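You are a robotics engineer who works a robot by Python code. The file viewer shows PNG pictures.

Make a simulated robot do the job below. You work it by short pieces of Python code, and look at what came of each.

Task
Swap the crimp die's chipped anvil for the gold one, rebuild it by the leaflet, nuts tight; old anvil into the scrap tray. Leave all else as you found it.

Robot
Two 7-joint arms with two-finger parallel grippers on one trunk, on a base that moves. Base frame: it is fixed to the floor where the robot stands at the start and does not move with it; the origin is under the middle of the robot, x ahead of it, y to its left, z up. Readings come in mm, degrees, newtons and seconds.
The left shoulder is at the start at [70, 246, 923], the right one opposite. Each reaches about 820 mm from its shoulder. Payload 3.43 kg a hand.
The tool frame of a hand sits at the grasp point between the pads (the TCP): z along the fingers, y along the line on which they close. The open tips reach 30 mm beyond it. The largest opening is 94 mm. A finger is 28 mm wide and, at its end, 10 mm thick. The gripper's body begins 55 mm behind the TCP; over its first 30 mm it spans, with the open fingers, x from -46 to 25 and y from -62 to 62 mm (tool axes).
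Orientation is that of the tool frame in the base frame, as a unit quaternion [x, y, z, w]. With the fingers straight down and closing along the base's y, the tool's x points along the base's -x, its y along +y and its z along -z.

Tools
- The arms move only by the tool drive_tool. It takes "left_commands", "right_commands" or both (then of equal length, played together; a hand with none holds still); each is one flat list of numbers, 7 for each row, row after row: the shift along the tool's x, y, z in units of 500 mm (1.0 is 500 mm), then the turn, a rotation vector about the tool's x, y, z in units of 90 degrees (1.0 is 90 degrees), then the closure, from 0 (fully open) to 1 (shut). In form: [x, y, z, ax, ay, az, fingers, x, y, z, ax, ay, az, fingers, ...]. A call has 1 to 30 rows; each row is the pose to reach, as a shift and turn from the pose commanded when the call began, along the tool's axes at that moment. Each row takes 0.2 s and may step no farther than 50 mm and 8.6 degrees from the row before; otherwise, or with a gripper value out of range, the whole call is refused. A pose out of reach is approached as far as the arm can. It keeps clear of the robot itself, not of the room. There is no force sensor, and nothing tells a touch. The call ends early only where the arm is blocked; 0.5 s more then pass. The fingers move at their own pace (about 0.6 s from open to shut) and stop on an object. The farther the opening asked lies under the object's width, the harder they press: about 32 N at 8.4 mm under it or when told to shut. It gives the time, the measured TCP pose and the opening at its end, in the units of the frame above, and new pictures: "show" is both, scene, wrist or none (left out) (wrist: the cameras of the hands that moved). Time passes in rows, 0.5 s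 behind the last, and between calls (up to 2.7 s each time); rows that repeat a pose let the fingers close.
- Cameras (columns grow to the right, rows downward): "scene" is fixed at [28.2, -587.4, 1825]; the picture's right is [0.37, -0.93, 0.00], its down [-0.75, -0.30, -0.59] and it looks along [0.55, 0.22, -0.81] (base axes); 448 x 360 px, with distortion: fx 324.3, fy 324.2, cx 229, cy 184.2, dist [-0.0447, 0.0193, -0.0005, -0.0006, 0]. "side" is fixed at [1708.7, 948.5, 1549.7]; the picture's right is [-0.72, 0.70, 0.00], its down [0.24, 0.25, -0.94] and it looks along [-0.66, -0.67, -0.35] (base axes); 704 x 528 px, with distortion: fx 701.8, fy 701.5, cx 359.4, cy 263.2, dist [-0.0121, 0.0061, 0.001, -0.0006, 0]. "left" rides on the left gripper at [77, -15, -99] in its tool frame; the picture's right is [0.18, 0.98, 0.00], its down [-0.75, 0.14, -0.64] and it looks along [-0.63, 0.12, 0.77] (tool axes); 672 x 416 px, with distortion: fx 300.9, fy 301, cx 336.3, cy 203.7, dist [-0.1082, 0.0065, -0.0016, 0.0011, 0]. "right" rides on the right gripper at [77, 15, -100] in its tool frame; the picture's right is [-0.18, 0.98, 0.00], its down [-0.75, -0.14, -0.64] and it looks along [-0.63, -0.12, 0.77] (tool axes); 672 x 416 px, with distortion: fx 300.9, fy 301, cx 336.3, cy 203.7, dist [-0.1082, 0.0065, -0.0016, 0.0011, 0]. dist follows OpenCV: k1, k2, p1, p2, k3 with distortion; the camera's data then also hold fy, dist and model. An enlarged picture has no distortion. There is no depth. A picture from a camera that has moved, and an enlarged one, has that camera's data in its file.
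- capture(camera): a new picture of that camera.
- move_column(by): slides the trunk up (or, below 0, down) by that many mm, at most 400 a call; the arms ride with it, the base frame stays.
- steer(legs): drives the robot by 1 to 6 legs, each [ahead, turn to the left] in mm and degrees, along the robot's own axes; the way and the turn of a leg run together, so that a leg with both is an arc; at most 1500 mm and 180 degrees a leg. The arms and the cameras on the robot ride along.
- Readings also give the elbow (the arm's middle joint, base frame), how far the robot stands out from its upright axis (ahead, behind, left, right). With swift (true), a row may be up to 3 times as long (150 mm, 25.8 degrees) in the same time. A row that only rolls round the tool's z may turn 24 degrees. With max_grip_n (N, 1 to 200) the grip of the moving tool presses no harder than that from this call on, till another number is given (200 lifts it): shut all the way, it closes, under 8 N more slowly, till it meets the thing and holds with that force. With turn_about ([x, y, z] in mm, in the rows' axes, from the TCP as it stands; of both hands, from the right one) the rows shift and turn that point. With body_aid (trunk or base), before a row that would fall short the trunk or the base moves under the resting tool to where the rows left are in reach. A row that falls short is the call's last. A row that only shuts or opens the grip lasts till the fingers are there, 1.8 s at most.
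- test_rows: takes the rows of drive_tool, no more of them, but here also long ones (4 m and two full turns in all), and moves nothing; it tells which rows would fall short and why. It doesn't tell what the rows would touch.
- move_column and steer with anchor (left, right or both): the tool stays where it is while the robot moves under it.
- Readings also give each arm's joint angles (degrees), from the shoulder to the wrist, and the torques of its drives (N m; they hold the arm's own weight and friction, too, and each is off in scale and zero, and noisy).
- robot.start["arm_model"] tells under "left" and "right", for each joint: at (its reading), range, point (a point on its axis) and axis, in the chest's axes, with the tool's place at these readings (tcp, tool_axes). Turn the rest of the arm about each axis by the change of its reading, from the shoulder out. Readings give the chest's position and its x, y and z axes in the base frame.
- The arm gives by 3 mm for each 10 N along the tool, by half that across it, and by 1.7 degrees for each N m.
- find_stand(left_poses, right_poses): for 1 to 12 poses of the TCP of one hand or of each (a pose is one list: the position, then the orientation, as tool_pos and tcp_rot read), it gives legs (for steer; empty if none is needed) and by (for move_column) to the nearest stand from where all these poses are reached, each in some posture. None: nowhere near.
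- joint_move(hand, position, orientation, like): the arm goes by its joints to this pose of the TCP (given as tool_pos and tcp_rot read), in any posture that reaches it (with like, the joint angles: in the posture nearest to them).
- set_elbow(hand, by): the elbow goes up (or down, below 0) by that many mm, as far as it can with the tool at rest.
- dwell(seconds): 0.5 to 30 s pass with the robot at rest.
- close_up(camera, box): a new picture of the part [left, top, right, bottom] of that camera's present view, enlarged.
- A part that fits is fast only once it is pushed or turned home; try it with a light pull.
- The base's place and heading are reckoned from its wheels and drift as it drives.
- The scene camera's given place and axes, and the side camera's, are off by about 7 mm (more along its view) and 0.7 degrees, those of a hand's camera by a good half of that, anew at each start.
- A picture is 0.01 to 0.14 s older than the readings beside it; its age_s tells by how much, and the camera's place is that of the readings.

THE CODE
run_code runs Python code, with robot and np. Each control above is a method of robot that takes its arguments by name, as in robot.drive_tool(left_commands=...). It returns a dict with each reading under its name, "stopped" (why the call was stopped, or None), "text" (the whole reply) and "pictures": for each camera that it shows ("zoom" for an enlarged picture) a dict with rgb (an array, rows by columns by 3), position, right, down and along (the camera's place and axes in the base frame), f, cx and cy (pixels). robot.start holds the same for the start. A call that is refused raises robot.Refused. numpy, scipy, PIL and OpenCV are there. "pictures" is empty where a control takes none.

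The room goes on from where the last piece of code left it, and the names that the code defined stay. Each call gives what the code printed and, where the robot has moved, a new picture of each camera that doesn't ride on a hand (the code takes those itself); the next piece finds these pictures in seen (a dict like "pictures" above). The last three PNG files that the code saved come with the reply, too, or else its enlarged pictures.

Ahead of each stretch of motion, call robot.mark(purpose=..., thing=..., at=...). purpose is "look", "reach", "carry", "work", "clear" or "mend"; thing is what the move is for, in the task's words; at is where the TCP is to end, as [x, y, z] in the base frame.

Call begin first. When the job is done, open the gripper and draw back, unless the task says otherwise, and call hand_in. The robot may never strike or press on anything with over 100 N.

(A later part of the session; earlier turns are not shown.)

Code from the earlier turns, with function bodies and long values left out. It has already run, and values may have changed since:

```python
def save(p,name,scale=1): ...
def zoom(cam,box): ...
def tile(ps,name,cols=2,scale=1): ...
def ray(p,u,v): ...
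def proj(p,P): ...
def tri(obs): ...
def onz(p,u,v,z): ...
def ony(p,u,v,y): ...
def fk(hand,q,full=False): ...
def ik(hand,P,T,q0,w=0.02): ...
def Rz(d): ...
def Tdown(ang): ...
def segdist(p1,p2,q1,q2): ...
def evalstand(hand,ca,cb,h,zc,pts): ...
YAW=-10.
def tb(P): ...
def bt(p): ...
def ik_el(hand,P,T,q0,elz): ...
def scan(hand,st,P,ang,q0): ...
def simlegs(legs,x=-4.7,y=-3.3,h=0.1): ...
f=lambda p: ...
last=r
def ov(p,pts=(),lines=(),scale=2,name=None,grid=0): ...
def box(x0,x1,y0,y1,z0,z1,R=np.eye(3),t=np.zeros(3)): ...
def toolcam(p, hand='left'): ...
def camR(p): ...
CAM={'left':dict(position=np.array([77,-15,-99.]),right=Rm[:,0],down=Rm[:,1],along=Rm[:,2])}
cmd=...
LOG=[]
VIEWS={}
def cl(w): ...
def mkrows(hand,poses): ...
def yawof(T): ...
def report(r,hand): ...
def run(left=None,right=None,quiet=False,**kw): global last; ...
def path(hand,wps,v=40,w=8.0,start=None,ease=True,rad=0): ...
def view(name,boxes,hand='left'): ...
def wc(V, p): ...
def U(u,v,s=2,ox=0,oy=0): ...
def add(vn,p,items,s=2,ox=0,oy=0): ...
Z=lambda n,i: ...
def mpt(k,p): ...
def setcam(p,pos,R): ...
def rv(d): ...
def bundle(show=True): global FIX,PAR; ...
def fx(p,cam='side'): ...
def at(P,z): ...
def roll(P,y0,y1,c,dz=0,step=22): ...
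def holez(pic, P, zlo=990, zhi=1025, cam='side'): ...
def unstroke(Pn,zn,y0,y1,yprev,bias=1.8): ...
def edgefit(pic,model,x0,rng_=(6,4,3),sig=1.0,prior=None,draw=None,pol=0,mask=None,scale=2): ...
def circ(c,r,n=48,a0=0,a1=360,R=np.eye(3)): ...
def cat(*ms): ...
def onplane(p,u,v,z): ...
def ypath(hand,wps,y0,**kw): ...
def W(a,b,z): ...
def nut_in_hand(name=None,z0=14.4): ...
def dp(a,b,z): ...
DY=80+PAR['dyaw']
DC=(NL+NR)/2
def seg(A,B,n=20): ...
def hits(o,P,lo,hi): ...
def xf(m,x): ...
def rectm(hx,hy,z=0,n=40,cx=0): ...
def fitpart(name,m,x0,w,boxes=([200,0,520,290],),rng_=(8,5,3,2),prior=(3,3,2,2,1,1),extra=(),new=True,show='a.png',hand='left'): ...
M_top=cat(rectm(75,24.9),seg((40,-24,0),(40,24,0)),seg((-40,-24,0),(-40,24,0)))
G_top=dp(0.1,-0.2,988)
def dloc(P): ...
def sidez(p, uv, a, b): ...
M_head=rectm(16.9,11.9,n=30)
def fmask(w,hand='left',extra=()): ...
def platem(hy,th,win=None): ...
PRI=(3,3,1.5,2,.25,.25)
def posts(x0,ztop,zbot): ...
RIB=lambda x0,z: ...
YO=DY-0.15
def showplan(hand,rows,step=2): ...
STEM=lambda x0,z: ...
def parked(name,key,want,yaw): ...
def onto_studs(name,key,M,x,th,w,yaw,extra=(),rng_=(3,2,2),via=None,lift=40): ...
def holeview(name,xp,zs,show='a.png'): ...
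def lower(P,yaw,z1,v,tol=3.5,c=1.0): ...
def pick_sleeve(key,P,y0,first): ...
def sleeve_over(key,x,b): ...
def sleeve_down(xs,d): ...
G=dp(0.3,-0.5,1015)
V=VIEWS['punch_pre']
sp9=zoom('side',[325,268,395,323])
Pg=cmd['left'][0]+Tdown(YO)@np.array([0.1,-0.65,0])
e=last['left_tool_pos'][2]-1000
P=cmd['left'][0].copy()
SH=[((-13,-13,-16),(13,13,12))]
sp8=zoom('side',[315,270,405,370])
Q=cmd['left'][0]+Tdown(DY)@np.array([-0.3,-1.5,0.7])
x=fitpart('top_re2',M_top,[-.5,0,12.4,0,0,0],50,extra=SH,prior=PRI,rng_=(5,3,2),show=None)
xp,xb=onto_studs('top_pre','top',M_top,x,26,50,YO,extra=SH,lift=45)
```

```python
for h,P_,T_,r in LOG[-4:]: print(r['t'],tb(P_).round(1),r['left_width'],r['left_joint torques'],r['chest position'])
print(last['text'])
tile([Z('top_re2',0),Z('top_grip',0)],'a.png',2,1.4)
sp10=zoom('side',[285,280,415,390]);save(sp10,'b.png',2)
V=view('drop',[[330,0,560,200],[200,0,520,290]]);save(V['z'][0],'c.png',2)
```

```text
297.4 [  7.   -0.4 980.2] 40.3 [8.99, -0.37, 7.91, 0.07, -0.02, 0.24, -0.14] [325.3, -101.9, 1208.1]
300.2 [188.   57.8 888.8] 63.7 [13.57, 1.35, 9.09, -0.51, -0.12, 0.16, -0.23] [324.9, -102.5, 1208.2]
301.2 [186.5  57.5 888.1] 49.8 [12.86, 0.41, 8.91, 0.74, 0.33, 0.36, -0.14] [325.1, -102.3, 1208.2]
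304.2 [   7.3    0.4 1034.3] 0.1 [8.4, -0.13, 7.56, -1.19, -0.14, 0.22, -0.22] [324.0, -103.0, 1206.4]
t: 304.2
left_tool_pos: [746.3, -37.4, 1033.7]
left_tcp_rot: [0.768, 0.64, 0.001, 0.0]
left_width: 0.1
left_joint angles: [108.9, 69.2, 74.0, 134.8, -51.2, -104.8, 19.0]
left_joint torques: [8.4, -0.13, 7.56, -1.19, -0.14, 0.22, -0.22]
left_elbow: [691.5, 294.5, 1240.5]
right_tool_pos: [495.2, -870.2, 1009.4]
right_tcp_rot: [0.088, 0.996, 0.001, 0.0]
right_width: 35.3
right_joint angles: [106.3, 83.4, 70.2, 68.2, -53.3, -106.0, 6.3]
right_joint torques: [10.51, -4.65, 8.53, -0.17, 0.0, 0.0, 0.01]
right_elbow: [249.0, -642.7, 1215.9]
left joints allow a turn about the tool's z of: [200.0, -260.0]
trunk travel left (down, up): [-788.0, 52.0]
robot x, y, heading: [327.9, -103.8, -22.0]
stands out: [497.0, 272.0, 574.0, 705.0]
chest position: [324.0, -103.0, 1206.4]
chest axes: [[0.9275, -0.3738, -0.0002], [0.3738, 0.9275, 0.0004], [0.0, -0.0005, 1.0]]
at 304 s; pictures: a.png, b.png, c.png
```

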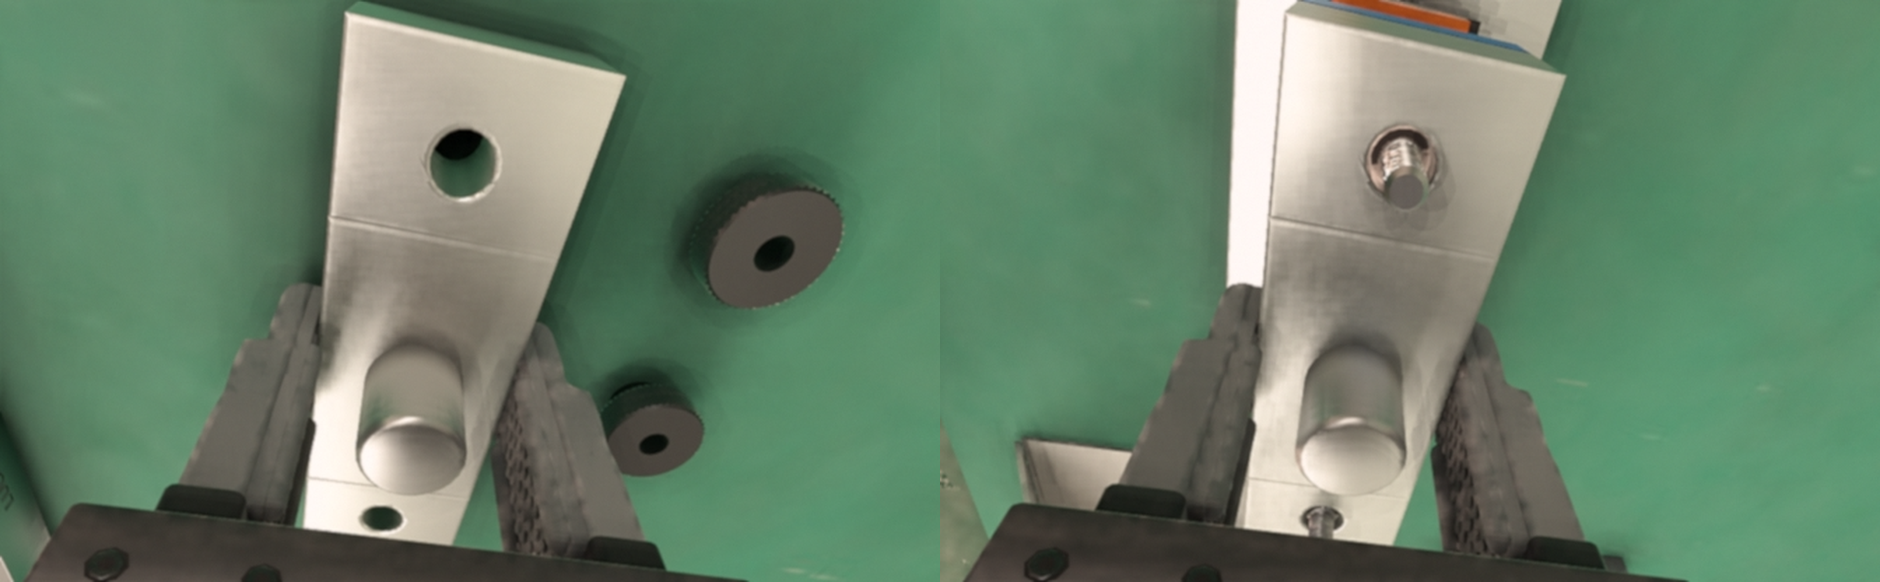

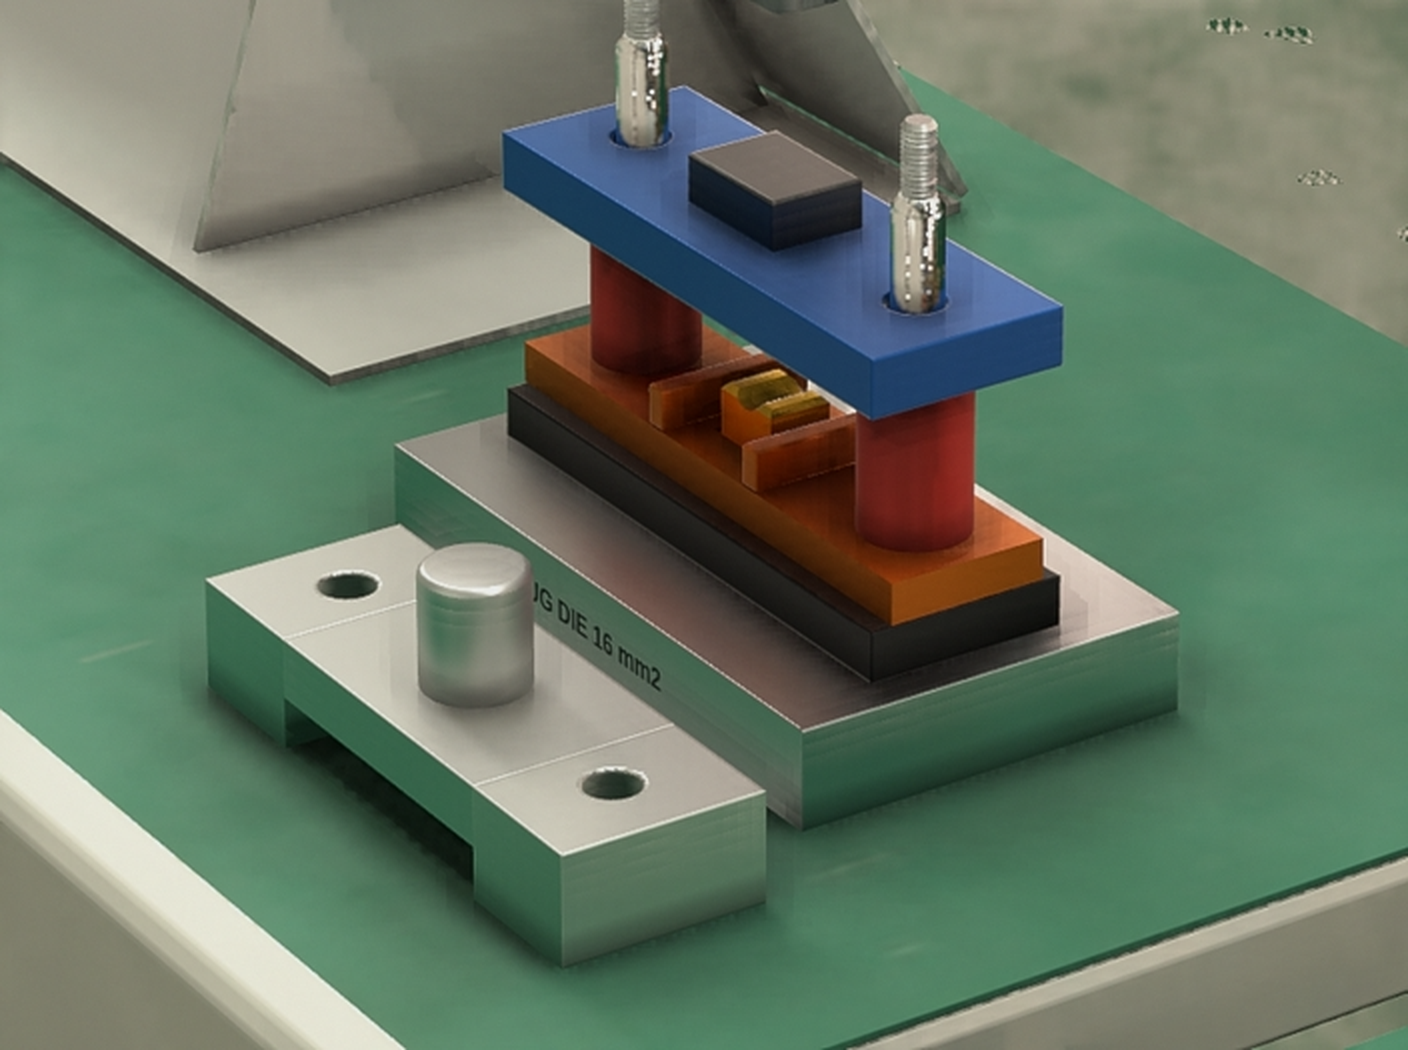

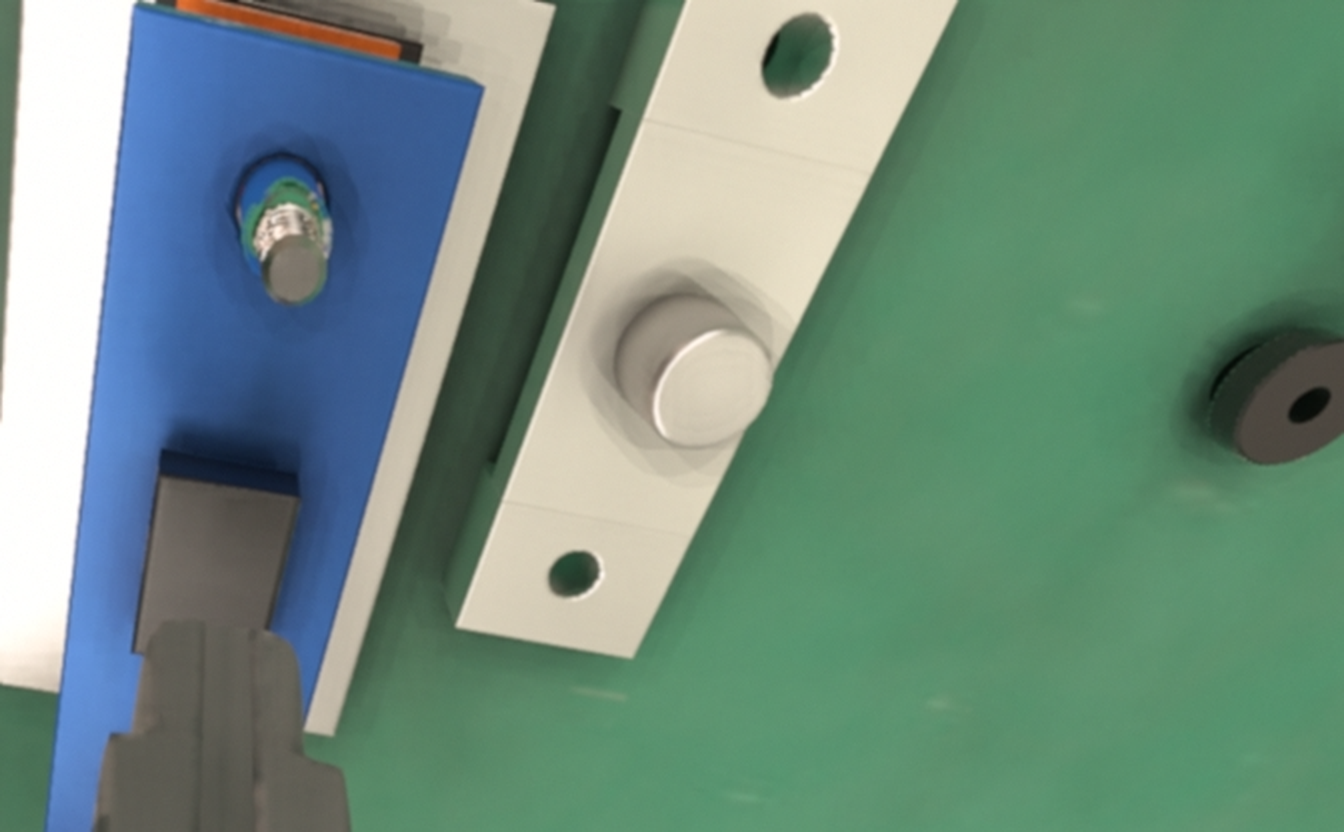

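```python
import inspect
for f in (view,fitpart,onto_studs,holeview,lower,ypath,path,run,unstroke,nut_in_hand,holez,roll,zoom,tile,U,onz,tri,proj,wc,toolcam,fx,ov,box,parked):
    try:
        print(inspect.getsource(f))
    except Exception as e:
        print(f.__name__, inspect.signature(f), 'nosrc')
print(cmd['left'], cmd['right'])
print(M_top if np.size(M_top)<200 else type(M_top))
```

```text
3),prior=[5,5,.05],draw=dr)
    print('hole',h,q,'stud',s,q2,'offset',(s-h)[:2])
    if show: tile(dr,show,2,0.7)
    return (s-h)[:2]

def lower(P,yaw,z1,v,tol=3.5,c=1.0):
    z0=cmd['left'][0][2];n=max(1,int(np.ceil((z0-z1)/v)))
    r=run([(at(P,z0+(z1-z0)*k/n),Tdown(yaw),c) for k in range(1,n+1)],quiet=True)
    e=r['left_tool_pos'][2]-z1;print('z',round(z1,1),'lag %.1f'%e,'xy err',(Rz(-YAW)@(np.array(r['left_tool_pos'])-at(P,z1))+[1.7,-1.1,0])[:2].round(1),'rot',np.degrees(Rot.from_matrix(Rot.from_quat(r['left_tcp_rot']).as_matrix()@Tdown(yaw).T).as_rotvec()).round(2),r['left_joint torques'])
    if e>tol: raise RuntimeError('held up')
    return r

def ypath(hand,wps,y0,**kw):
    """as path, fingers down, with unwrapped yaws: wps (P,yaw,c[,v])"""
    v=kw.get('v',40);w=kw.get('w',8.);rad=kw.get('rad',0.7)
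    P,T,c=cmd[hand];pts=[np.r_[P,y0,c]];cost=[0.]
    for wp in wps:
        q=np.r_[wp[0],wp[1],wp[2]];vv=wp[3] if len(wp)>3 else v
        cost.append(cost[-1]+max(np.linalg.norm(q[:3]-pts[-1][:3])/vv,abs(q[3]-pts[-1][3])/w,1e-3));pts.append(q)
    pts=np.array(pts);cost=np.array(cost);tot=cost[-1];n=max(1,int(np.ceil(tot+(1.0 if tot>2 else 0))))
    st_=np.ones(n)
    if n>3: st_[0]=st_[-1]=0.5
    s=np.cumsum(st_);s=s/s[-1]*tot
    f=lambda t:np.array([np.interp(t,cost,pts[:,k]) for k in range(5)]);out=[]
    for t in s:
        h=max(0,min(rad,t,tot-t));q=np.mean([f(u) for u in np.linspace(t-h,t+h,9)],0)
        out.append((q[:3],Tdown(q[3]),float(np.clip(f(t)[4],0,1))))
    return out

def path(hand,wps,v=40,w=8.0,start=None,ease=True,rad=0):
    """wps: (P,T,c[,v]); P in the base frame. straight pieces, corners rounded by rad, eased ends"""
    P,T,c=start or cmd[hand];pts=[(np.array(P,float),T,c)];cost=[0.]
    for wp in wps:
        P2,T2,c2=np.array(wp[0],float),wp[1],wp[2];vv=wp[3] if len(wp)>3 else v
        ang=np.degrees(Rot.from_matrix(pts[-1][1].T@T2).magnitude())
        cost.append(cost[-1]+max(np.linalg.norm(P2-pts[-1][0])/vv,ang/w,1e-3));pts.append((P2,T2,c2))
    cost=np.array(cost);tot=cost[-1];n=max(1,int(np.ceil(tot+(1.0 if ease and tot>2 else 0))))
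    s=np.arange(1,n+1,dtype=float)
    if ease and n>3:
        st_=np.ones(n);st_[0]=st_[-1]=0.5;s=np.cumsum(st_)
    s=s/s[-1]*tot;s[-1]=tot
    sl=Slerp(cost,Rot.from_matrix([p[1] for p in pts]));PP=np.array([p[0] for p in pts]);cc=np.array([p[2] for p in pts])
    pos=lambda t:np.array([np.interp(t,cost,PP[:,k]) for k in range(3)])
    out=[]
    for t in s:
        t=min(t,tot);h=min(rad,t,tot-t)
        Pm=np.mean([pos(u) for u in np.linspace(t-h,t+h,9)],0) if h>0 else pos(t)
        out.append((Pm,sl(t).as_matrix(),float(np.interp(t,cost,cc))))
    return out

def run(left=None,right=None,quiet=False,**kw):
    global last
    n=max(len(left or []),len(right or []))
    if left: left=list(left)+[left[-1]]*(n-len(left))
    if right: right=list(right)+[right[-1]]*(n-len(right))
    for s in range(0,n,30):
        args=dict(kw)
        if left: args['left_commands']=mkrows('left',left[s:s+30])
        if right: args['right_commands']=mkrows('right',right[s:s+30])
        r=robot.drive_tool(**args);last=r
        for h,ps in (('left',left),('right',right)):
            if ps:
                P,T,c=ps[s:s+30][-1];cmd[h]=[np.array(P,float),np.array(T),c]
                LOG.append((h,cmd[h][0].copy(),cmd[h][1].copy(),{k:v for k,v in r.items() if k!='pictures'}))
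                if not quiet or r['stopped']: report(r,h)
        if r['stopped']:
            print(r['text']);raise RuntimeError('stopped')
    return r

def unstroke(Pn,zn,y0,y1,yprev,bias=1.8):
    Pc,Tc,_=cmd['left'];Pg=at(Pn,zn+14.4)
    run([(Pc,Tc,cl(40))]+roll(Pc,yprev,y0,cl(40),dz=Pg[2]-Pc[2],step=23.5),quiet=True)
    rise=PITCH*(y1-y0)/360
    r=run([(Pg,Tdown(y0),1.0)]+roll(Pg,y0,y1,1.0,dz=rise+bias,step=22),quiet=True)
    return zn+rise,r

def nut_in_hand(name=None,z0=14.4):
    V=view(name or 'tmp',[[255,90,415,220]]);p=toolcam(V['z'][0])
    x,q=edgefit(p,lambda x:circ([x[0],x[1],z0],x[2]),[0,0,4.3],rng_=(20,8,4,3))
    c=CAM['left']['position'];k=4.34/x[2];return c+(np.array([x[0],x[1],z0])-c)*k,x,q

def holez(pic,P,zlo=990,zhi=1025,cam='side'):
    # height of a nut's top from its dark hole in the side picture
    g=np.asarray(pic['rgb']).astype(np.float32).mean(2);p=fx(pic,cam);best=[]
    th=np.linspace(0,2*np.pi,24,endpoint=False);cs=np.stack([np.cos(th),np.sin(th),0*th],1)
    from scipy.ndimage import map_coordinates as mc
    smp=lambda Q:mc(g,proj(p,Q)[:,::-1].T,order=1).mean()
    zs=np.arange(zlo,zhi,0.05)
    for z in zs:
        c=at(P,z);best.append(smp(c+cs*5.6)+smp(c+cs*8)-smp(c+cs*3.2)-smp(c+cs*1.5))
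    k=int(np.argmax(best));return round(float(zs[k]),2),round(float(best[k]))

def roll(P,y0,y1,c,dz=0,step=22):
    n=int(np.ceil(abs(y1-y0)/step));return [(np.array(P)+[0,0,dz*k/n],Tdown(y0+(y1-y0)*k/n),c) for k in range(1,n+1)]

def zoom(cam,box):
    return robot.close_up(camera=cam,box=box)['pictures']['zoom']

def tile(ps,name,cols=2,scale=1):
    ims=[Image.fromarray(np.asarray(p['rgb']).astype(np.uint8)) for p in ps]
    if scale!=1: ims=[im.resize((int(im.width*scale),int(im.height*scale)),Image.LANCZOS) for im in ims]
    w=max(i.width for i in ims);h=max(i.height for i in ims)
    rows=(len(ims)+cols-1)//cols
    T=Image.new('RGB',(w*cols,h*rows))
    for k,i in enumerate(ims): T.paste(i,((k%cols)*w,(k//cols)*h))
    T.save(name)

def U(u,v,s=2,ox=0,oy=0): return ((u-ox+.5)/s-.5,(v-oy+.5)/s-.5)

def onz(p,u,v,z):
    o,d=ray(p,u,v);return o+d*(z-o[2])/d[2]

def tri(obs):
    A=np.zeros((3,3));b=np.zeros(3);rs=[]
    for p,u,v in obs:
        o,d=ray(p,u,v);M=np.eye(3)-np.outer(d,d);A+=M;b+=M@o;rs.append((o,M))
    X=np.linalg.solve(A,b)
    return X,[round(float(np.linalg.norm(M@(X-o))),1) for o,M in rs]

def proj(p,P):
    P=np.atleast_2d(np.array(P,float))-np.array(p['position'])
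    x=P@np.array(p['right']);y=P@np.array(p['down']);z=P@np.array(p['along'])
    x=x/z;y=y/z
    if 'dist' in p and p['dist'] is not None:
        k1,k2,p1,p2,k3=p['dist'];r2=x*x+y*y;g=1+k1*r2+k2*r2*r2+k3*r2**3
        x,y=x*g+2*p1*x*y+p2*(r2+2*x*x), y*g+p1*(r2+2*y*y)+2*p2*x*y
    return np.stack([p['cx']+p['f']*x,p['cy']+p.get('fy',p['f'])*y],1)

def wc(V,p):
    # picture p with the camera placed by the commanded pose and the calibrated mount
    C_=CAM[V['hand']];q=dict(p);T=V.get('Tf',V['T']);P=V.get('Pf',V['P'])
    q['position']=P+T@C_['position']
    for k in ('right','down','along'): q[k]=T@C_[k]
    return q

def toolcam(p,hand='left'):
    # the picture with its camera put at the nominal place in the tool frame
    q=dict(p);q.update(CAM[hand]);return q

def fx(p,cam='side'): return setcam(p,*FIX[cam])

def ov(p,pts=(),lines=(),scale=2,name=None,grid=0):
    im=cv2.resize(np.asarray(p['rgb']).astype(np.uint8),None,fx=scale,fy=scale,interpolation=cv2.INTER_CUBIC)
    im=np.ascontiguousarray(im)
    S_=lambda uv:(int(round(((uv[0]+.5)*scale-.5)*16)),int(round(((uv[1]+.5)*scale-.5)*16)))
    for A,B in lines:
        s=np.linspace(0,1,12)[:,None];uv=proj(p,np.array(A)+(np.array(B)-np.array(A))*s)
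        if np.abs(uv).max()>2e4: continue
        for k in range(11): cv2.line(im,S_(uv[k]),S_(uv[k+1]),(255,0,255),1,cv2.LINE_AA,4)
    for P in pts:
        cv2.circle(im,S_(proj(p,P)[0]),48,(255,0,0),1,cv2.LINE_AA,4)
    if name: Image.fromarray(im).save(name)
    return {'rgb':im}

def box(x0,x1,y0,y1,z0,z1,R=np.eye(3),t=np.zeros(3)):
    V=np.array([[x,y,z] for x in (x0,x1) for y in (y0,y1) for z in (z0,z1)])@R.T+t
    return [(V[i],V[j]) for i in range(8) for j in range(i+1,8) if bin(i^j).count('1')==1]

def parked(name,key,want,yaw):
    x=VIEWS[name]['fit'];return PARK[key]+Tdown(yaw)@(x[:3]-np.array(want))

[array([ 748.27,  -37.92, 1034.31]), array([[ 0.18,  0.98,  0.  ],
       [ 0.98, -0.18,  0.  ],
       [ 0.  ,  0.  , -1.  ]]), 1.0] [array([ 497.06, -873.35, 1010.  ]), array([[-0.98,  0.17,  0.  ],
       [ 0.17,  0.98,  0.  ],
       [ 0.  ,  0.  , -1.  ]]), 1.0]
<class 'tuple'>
at 304 s; pictures: none, as the robot has not moved
```

```python
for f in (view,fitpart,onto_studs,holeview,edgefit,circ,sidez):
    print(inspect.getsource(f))
print(M_top); print(SH if np.size(SH)<50 else np.shape(SH)); print(PRI); print(CAM['left']); print(YAW, W(0,0,0), DC)
```

```text
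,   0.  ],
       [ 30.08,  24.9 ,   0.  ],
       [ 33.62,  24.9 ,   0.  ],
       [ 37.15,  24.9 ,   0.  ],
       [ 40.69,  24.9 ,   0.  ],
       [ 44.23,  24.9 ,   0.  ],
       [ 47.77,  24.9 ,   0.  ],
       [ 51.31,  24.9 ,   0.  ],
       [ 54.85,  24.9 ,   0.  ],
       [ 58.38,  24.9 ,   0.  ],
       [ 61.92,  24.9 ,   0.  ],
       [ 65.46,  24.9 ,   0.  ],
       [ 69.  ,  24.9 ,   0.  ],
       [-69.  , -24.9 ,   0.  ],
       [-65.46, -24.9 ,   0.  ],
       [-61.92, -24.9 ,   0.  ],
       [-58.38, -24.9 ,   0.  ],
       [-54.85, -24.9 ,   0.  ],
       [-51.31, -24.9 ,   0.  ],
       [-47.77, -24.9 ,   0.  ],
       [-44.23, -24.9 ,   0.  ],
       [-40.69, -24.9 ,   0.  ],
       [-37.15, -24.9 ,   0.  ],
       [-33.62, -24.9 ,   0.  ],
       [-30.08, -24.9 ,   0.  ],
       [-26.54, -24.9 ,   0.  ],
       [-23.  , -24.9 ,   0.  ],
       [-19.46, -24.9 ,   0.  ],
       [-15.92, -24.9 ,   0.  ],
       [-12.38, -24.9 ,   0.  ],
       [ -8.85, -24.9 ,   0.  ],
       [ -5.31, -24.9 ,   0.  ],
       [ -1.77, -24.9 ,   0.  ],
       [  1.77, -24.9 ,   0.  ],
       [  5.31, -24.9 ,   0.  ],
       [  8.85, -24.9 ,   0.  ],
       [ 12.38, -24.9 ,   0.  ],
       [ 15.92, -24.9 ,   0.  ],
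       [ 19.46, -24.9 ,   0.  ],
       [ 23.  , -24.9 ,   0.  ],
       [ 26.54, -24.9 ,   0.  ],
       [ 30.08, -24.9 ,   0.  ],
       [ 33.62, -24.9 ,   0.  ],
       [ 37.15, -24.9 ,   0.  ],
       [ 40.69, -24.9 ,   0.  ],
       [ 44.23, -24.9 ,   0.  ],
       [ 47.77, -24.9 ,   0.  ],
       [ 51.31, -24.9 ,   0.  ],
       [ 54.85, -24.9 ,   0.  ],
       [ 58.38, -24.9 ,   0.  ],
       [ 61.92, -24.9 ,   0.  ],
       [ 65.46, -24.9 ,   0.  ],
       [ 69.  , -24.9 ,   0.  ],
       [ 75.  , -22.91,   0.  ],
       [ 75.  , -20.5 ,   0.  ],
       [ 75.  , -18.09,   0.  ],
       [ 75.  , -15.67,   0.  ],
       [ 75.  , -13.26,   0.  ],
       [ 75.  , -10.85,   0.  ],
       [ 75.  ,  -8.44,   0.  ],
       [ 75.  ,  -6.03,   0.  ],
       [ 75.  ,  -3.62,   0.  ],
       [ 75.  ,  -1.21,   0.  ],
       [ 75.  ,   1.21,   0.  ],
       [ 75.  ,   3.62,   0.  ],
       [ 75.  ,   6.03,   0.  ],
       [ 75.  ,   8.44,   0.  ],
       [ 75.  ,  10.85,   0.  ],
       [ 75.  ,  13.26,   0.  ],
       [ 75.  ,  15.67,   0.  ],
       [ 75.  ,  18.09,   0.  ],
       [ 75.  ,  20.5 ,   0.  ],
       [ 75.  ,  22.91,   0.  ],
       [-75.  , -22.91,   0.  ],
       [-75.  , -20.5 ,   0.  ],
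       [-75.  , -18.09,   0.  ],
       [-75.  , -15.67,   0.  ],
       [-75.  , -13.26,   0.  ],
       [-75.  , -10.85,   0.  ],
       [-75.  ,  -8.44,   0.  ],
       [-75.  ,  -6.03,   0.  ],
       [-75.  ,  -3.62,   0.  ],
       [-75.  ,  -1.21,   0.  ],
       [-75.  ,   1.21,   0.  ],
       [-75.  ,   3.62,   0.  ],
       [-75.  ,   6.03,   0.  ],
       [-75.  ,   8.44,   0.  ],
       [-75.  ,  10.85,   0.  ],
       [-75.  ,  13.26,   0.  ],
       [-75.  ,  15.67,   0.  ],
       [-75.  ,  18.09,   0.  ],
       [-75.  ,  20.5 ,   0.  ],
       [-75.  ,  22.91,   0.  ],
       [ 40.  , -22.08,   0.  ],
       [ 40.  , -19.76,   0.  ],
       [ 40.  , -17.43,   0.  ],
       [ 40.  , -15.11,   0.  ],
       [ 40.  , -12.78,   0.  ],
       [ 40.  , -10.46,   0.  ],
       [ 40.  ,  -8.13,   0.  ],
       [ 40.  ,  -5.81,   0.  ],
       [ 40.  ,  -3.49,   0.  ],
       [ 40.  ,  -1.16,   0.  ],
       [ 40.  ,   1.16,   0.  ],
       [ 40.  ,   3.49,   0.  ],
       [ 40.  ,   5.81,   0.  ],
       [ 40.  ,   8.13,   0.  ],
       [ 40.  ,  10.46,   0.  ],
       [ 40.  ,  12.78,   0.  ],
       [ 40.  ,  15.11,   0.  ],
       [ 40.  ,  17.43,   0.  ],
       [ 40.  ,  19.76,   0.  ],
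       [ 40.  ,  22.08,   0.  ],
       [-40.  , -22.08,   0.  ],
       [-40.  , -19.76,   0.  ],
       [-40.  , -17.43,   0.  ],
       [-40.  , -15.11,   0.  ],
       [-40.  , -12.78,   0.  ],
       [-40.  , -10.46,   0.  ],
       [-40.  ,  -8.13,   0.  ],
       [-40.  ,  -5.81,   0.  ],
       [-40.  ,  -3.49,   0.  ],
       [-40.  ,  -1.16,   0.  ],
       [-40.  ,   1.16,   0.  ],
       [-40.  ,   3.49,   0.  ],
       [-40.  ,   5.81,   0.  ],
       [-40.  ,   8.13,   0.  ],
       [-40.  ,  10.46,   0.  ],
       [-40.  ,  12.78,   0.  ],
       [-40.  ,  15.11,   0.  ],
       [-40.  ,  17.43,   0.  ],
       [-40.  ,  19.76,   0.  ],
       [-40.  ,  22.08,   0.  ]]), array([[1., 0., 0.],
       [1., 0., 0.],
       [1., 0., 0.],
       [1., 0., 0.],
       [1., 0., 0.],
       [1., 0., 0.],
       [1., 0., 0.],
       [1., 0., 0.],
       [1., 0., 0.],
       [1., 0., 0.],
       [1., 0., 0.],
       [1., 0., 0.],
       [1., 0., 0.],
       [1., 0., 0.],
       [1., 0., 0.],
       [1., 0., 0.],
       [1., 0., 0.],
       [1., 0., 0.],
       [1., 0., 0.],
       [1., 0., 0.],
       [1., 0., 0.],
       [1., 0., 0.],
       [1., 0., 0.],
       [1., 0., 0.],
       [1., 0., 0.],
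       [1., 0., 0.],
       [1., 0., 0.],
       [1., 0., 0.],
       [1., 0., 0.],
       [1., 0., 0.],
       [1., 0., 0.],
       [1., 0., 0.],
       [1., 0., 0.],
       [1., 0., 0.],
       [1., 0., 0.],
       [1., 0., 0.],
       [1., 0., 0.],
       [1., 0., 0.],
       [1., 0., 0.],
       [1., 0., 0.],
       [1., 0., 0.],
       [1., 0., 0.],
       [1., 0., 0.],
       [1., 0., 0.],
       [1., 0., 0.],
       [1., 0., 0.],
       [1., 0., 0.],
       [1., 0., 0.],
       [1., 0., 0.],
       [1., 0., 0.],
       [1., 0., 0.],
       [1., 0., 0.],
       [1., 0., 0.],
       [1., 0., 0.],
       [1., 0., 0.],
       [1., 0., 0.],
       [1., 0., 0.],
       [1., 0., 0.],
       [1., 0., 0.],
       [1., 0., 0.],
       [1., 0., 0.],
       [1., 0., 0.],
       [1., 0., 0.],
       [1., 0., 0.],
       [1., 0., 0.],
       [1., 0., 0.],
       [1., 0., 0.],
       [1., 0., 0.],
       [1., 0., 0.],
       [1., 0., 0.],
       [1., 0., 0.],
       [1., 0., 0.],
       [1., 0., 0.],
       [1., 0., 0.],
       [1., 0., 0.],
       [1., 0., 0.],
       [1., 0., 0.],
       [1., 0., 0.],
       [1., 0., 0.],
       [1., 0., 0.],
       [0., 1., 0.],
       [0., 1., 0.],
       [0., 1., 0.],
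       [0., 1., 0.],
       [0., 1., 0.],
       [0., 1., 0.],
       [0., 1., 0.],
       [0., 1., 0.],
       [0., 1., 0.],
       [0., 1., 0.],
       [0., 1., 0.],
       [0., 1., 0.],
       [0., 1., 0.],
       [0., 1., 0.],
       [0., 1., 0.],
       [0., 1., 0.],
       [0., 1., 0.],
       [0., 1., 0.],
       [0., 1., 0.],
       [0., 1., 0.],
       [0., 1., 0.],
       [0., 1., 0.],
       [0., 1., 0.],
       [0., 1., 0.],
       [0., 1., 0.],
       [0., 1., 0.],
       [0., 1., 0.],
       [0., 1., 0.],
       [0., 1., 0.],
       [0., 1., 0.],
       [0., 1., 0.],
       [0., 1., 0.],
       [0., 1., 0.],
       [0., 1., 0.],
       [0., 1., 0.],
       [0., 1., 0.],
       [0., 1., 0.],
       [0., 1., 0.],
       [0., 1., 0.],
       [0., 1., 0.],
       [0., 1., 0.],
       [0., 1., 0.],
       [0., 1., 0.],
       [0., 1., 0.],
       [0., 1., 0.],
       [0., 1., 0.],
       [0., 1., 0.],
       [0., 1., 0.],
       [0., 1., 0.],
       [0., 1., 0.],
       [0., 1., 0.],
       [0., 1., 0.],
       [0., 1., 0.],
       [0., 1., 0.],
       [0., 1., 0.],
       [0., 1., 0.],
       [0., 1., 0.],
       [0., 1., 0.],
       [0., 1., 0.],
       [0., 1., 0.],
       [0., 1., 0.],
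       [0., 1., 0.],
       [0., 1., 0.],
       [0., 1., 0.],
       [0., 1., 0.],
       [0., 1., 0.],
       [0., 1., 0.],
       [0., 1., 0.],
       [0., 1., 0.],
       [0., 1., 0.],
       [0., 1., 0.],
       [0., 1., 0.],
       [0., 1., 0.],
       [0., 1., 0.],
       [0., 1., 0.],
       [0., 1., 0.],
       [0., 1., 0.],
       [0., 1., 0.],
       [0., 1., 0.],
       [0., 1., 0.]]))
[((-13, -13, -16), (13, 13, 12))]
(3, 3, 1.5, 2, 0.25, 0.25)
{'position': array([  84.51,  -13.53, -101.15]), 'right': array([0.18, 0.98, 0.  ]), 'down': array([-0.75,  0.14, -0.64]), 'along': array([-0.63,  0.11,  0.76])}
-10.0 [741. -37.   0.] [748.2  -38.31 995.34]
at 304 s; pictures: none, as the robot has not moved
```

```python
p=robot.capture(camera='left')['pictures']['left']
save(p,'a.png') if False else tile([p],'a.png',1,2)
tile([VIEWS['drop']['z'][0]],'b.png',1,2)
tile([zoom('side',[270,250,430,370])],'c.png',1,1.5)
```

```text
at 304 s; pictures: a.png, b.png, c.png
```

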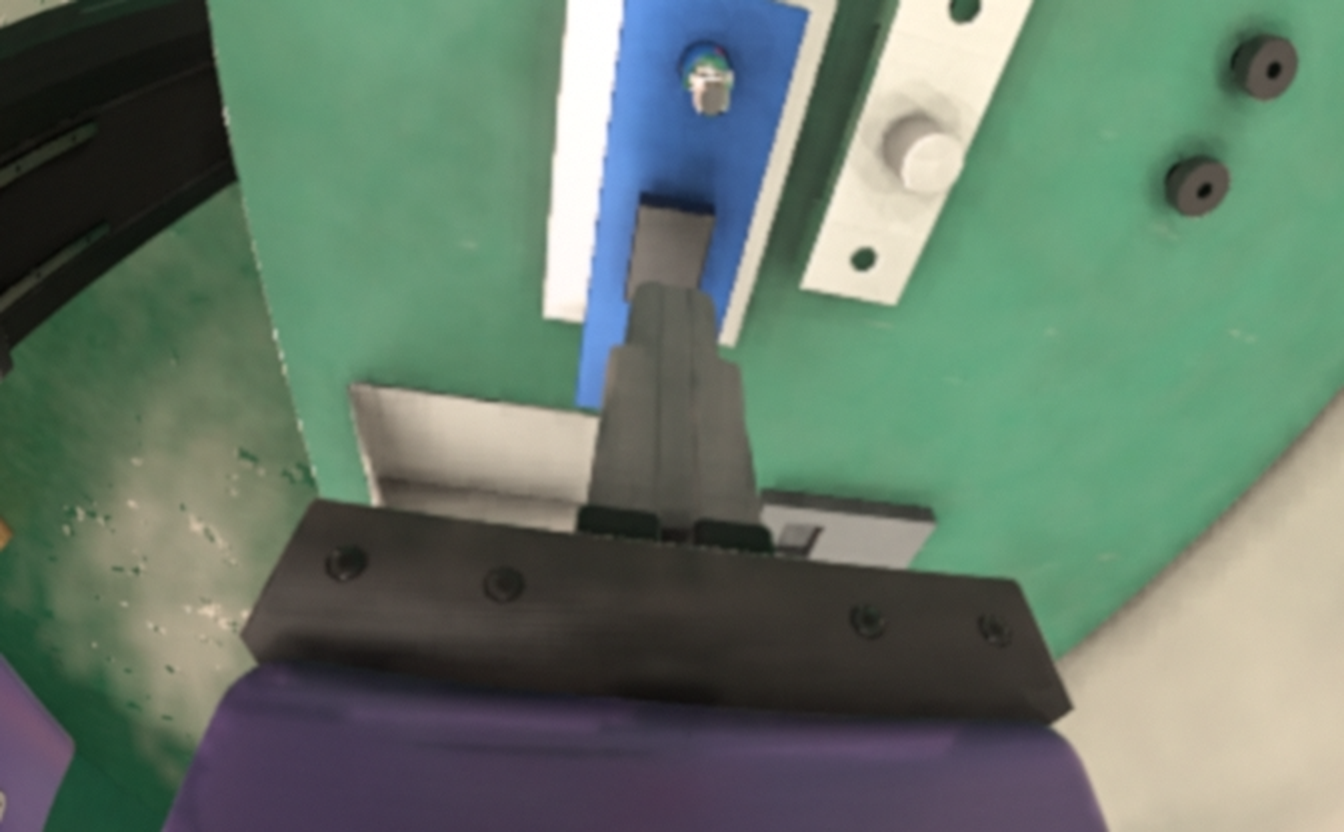

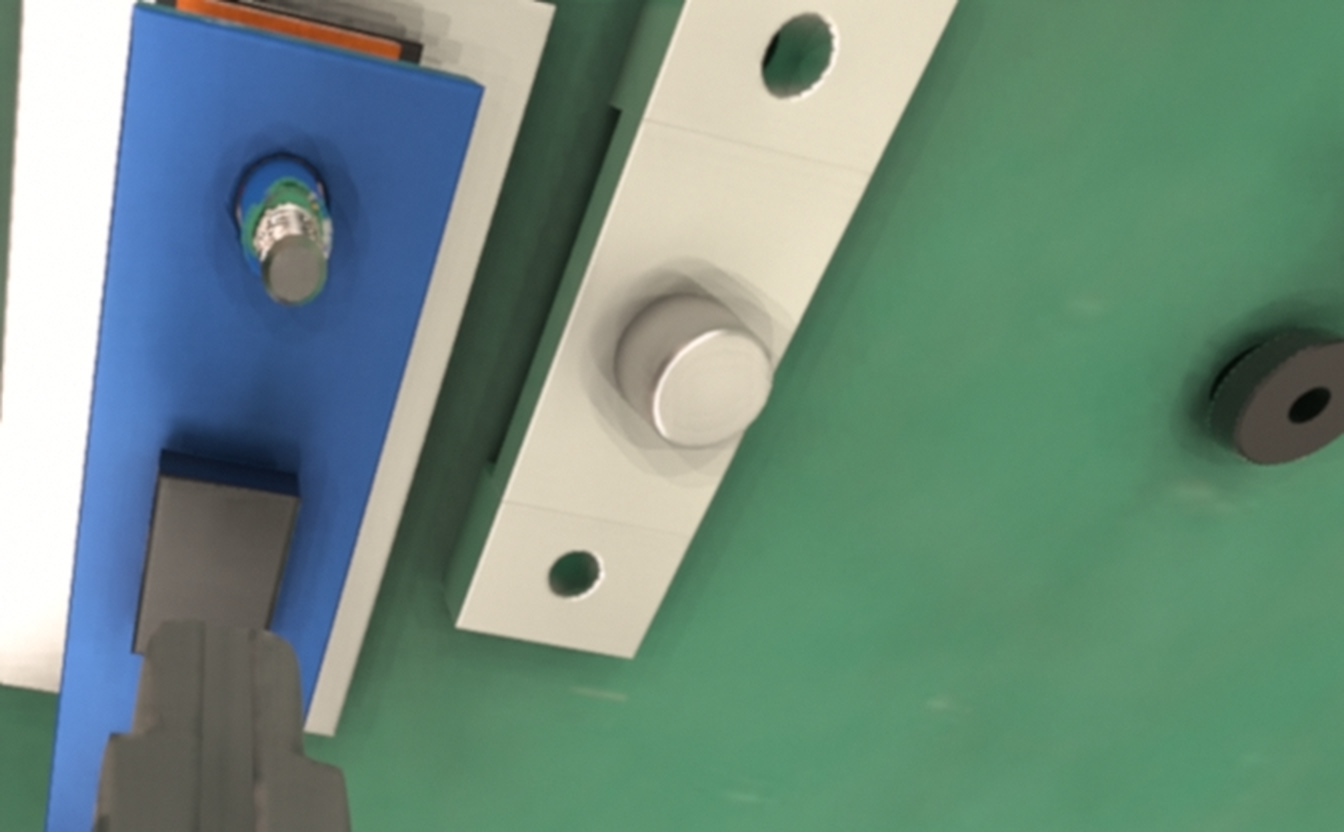

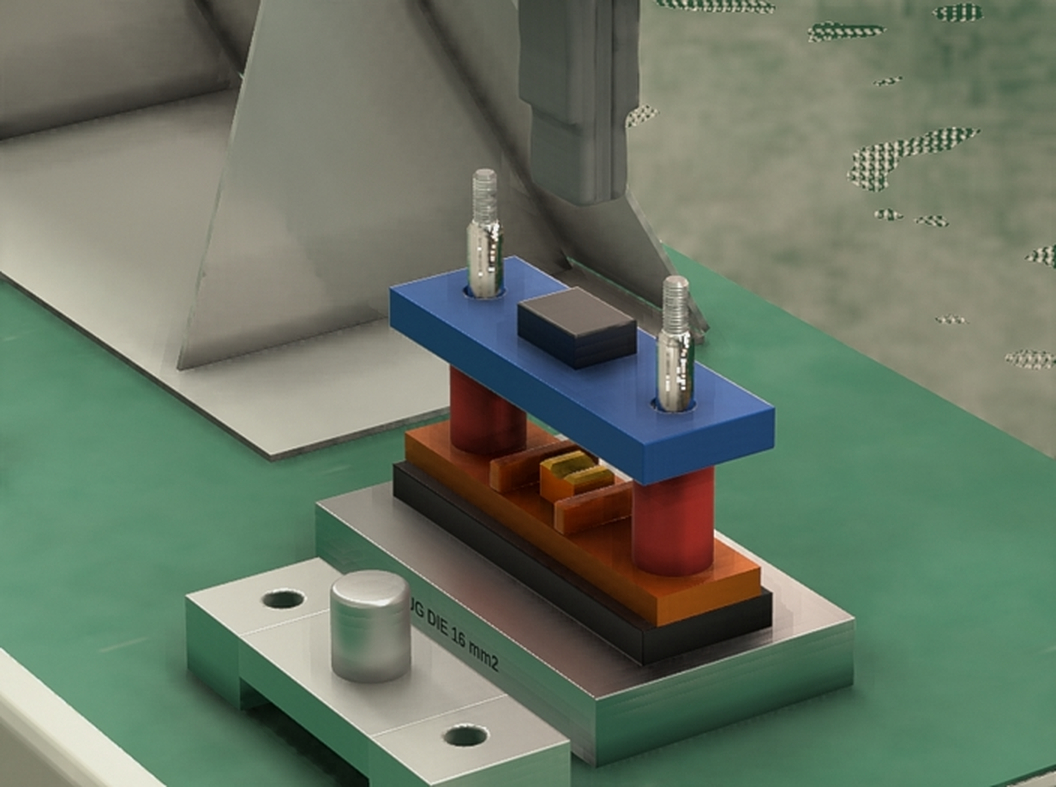

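```python
V=VIEWS['drop'];p=wc(V,V['z'][0])
for n,uv in dict(c1=(457,627),c2=(634,658),fh=(575,574),nh=(800,55),j1=(644,119),j2=(868,173),j3=(506,502),j4=(697,535)).items():
    print(n,tb(onz(p,*U(*uv),875.3)).round(1))
fh=onz(p,*U(575,574),875.3);nh=onz(p,*U(800,55),875.3)
c=(fh+nh)/2;d=nh-fh;yw=np.degrees(np.arctan2(d[1],d[0]));print(tb(c),np.linalg.norm(d),yw)
xt=Tdown(YO).T@(c-V['P']);print(xt)
x=fitpart('drop',M_top,[*xt,-(yw-YO),0,0],0,new=False,prior=(3,3,1.0,2,.2,.2),extra=[((xt[0]-14,xt[1]-14,xt[2]-28),(xt[0]+14,xt[1]+14,xt[2]))])
Ptop=V['P']+V['T']@x[:3];print(tb(Ptop),YO-x[3], dloc(Ptop))
# history of the last grip
for h,P,T,r in LOG[-8:]:
    print(h,tb(P).round(1),r.get('left_gripper_width',[k for k in r if 'left' in k]))
```

```text
c1 [ 80.4 -44.8 875.3]
c2 [130.5 -45.2 875.3]
fh [105.4 -24.8 875.3]
nh [106.7  85.5 875.3]
j1 [ 81.5  70.4 875.3]
j2 [130.4  69.8 875.3]
j3 [ 81.4  -9.7 875.3]
j4 [131.3  -9.3 875.3]
[106.04  30.35 875.3 ] 110.22407866419181 79.30824804633927
[ 30.66  98.51 159.01]
drop x,y,z,yaw,pitch,roll in tool [ 30.97  97.58 157.76   0.27  -0.09  -0.46] (124, 105, 0.07)
[105.11  30.67 876.55] 79.34349855781306 [ 97.66  31.11 876.55]
left [261.7 -17.9 910.6] ['left_tool_pos', 'left_tcp_rot', 'left_width', 'left_joint angles', 'left_joint torques', 'left_elbow', "left joints allow a turn about the tool's z of", 'trunk travel left (down, up)']
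left [   7.6   -0.5 1015. ] ['left_tool_pos', 'left_tcp_rot', 'left_width', 'left_joint angles', 'left_joint torques', 'left_elbow', "left joints allow a turn about the tool's z of", 'trunk travel left (down, up)']
left [   7.    -0.4 1000. ] ['left_tool_pos', 'left_tcp_rot', 'left_width', 'left_joint angles', 'left_joint torques', 'left_elbow', "left joints allow a turn about the tool's z of", 'trunk travel left (down, up)']
left [  7.   -0.4 980.2] ['left_tool_pos', 'left_tcp_rot', 'left_width', 'left_joint angles', 'left_joint torques', 'left_elbow', "left joints allow a turn about the tool's z of", 'trunk travel left (down, up)']
left [  7.   -0.4 980.2] ['left_tool_pos', 'left_tcp_rot', 'left_width', 'left_joint angles', 'left_joint torques', 'left_elbow', "left joints allow a turn about the tool's z of", 'trunk travel left (down, up)']
left [188.   57.8 888.8] ['left_tool_pos', 'left_tcp_rot', 'left_width', 'left_joint angles', 'left_joint torques', 'left_elbow', "left joints allow a turn about the tool's z of", 'trunk travel left (down, up)']
left [186.5  57.5 888.1] ['left_tool_pos', 'left_tcp_rot', 'left_width', 'left_joint angles', 'left_joint torques', 'left_elbow', "left joints allow a turn about the tool's z of", 'trunk travel left (down, up)']
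left [   7.3    0.4 1034.3] ['left_tool_pos', 'left_tcp_rot', 'left_width', 'left_joint angles', 'left_joint torques', 'left_elbow', "left joints allow a turn about the tool's z of", 'trunk travel left (down, up)']
at 304 s; pictures: a.png
```

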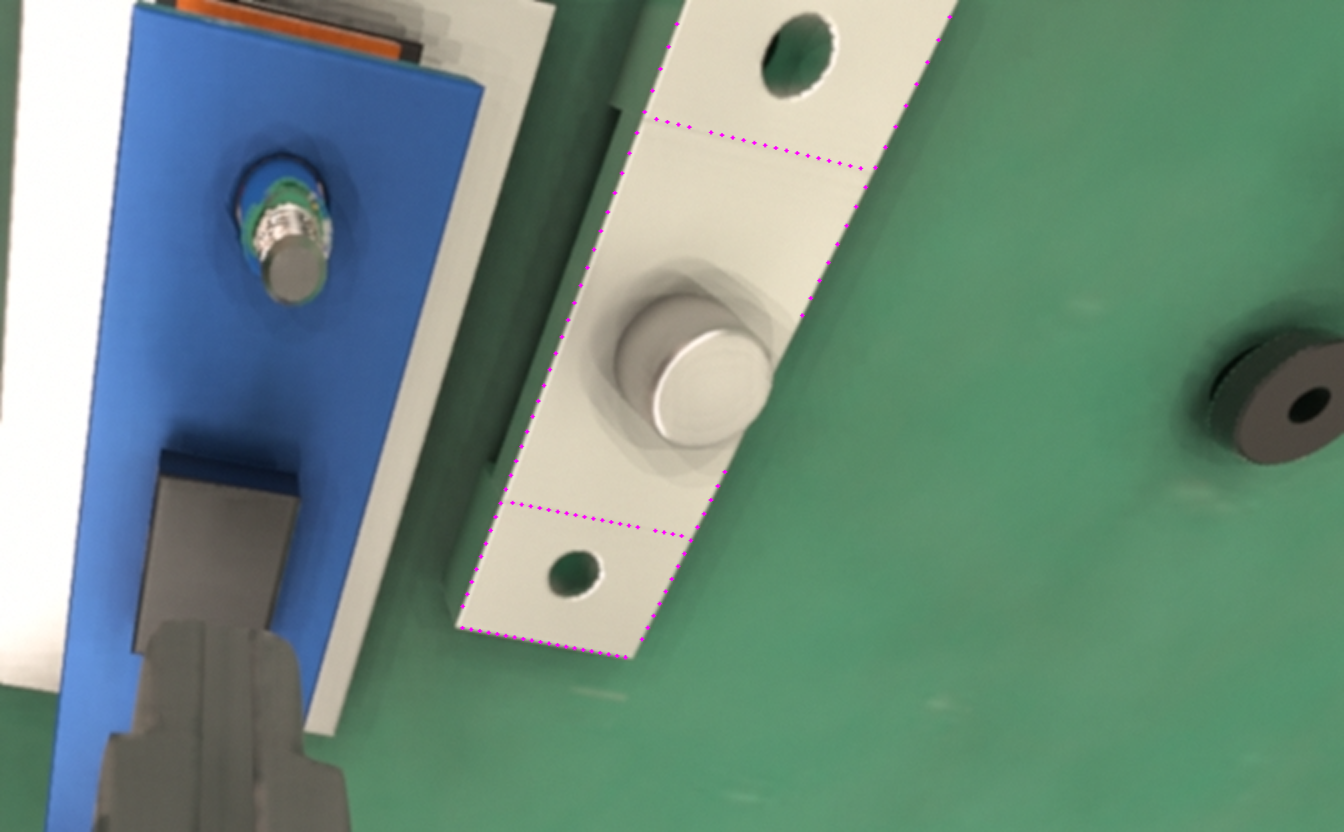

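```python
Pg=at(W(105.5,30.5,0),883.3);YT=79.35
robot.mark(purpose='mend',thing='top plate that slipped from the hand',at=Pg.round(1).tolist())
rows=ypath('left',[(W(78,22,1022),79.5,cl(61)),(at(Pg,975),YT,cl(61)),(at(Pg,903),YT,cl(61),30),(Pg,YT,cl(61),10)],YO,v=36,rad=0.6)
for P,T,c in rows: print(tb(P).round(1),round(c,2))
run(rows)
x=fitpart('regrip',M_top,[0,0,8,0,0,0],61,prior=PRI,extra=SH)
tile([zoom('side',[270,250,430,400])],'c.png',1,1.5)
```

```text
[  24.3    5.5 1031.4] 0.84
[  58.1   15.9 1025.4] 0.53
[  85.    24.2 1008.7] 0.35
[101.3  29.2 978.8] 0.35
[105.5  30.5 948.7] 0.35
[105.5  30.5 918.9] 0.35
[105.5  30.5 898.5] 0.35
[105.5  30.5 888.3] 0.35
[105.5  30.5 883.3] 0.35
left t 306.4 cmd(tb) [105.5  30.5 883.3] yaw 79.4 err [-1.   2.6  1.5] rot err [ 0.    0.   -0.22] w 61.1
   q [87.9, 61.8, 70.3, 109.6, -74.7, -83.0, -5.6] tau [11.24, 0.84, 8.21, 0.59, -0.12, 0.18, -0.2] elbow [ -74.  291. 1190.] chest z 1209.2  
regrip x,y,z,yaw,pitch,roll in tool [-1.   -0.3   8.73 -0.09  0.06  1.39] (114, 112, 0.21)
at 306 s; pictures: scene, side, a.png, c.png
```

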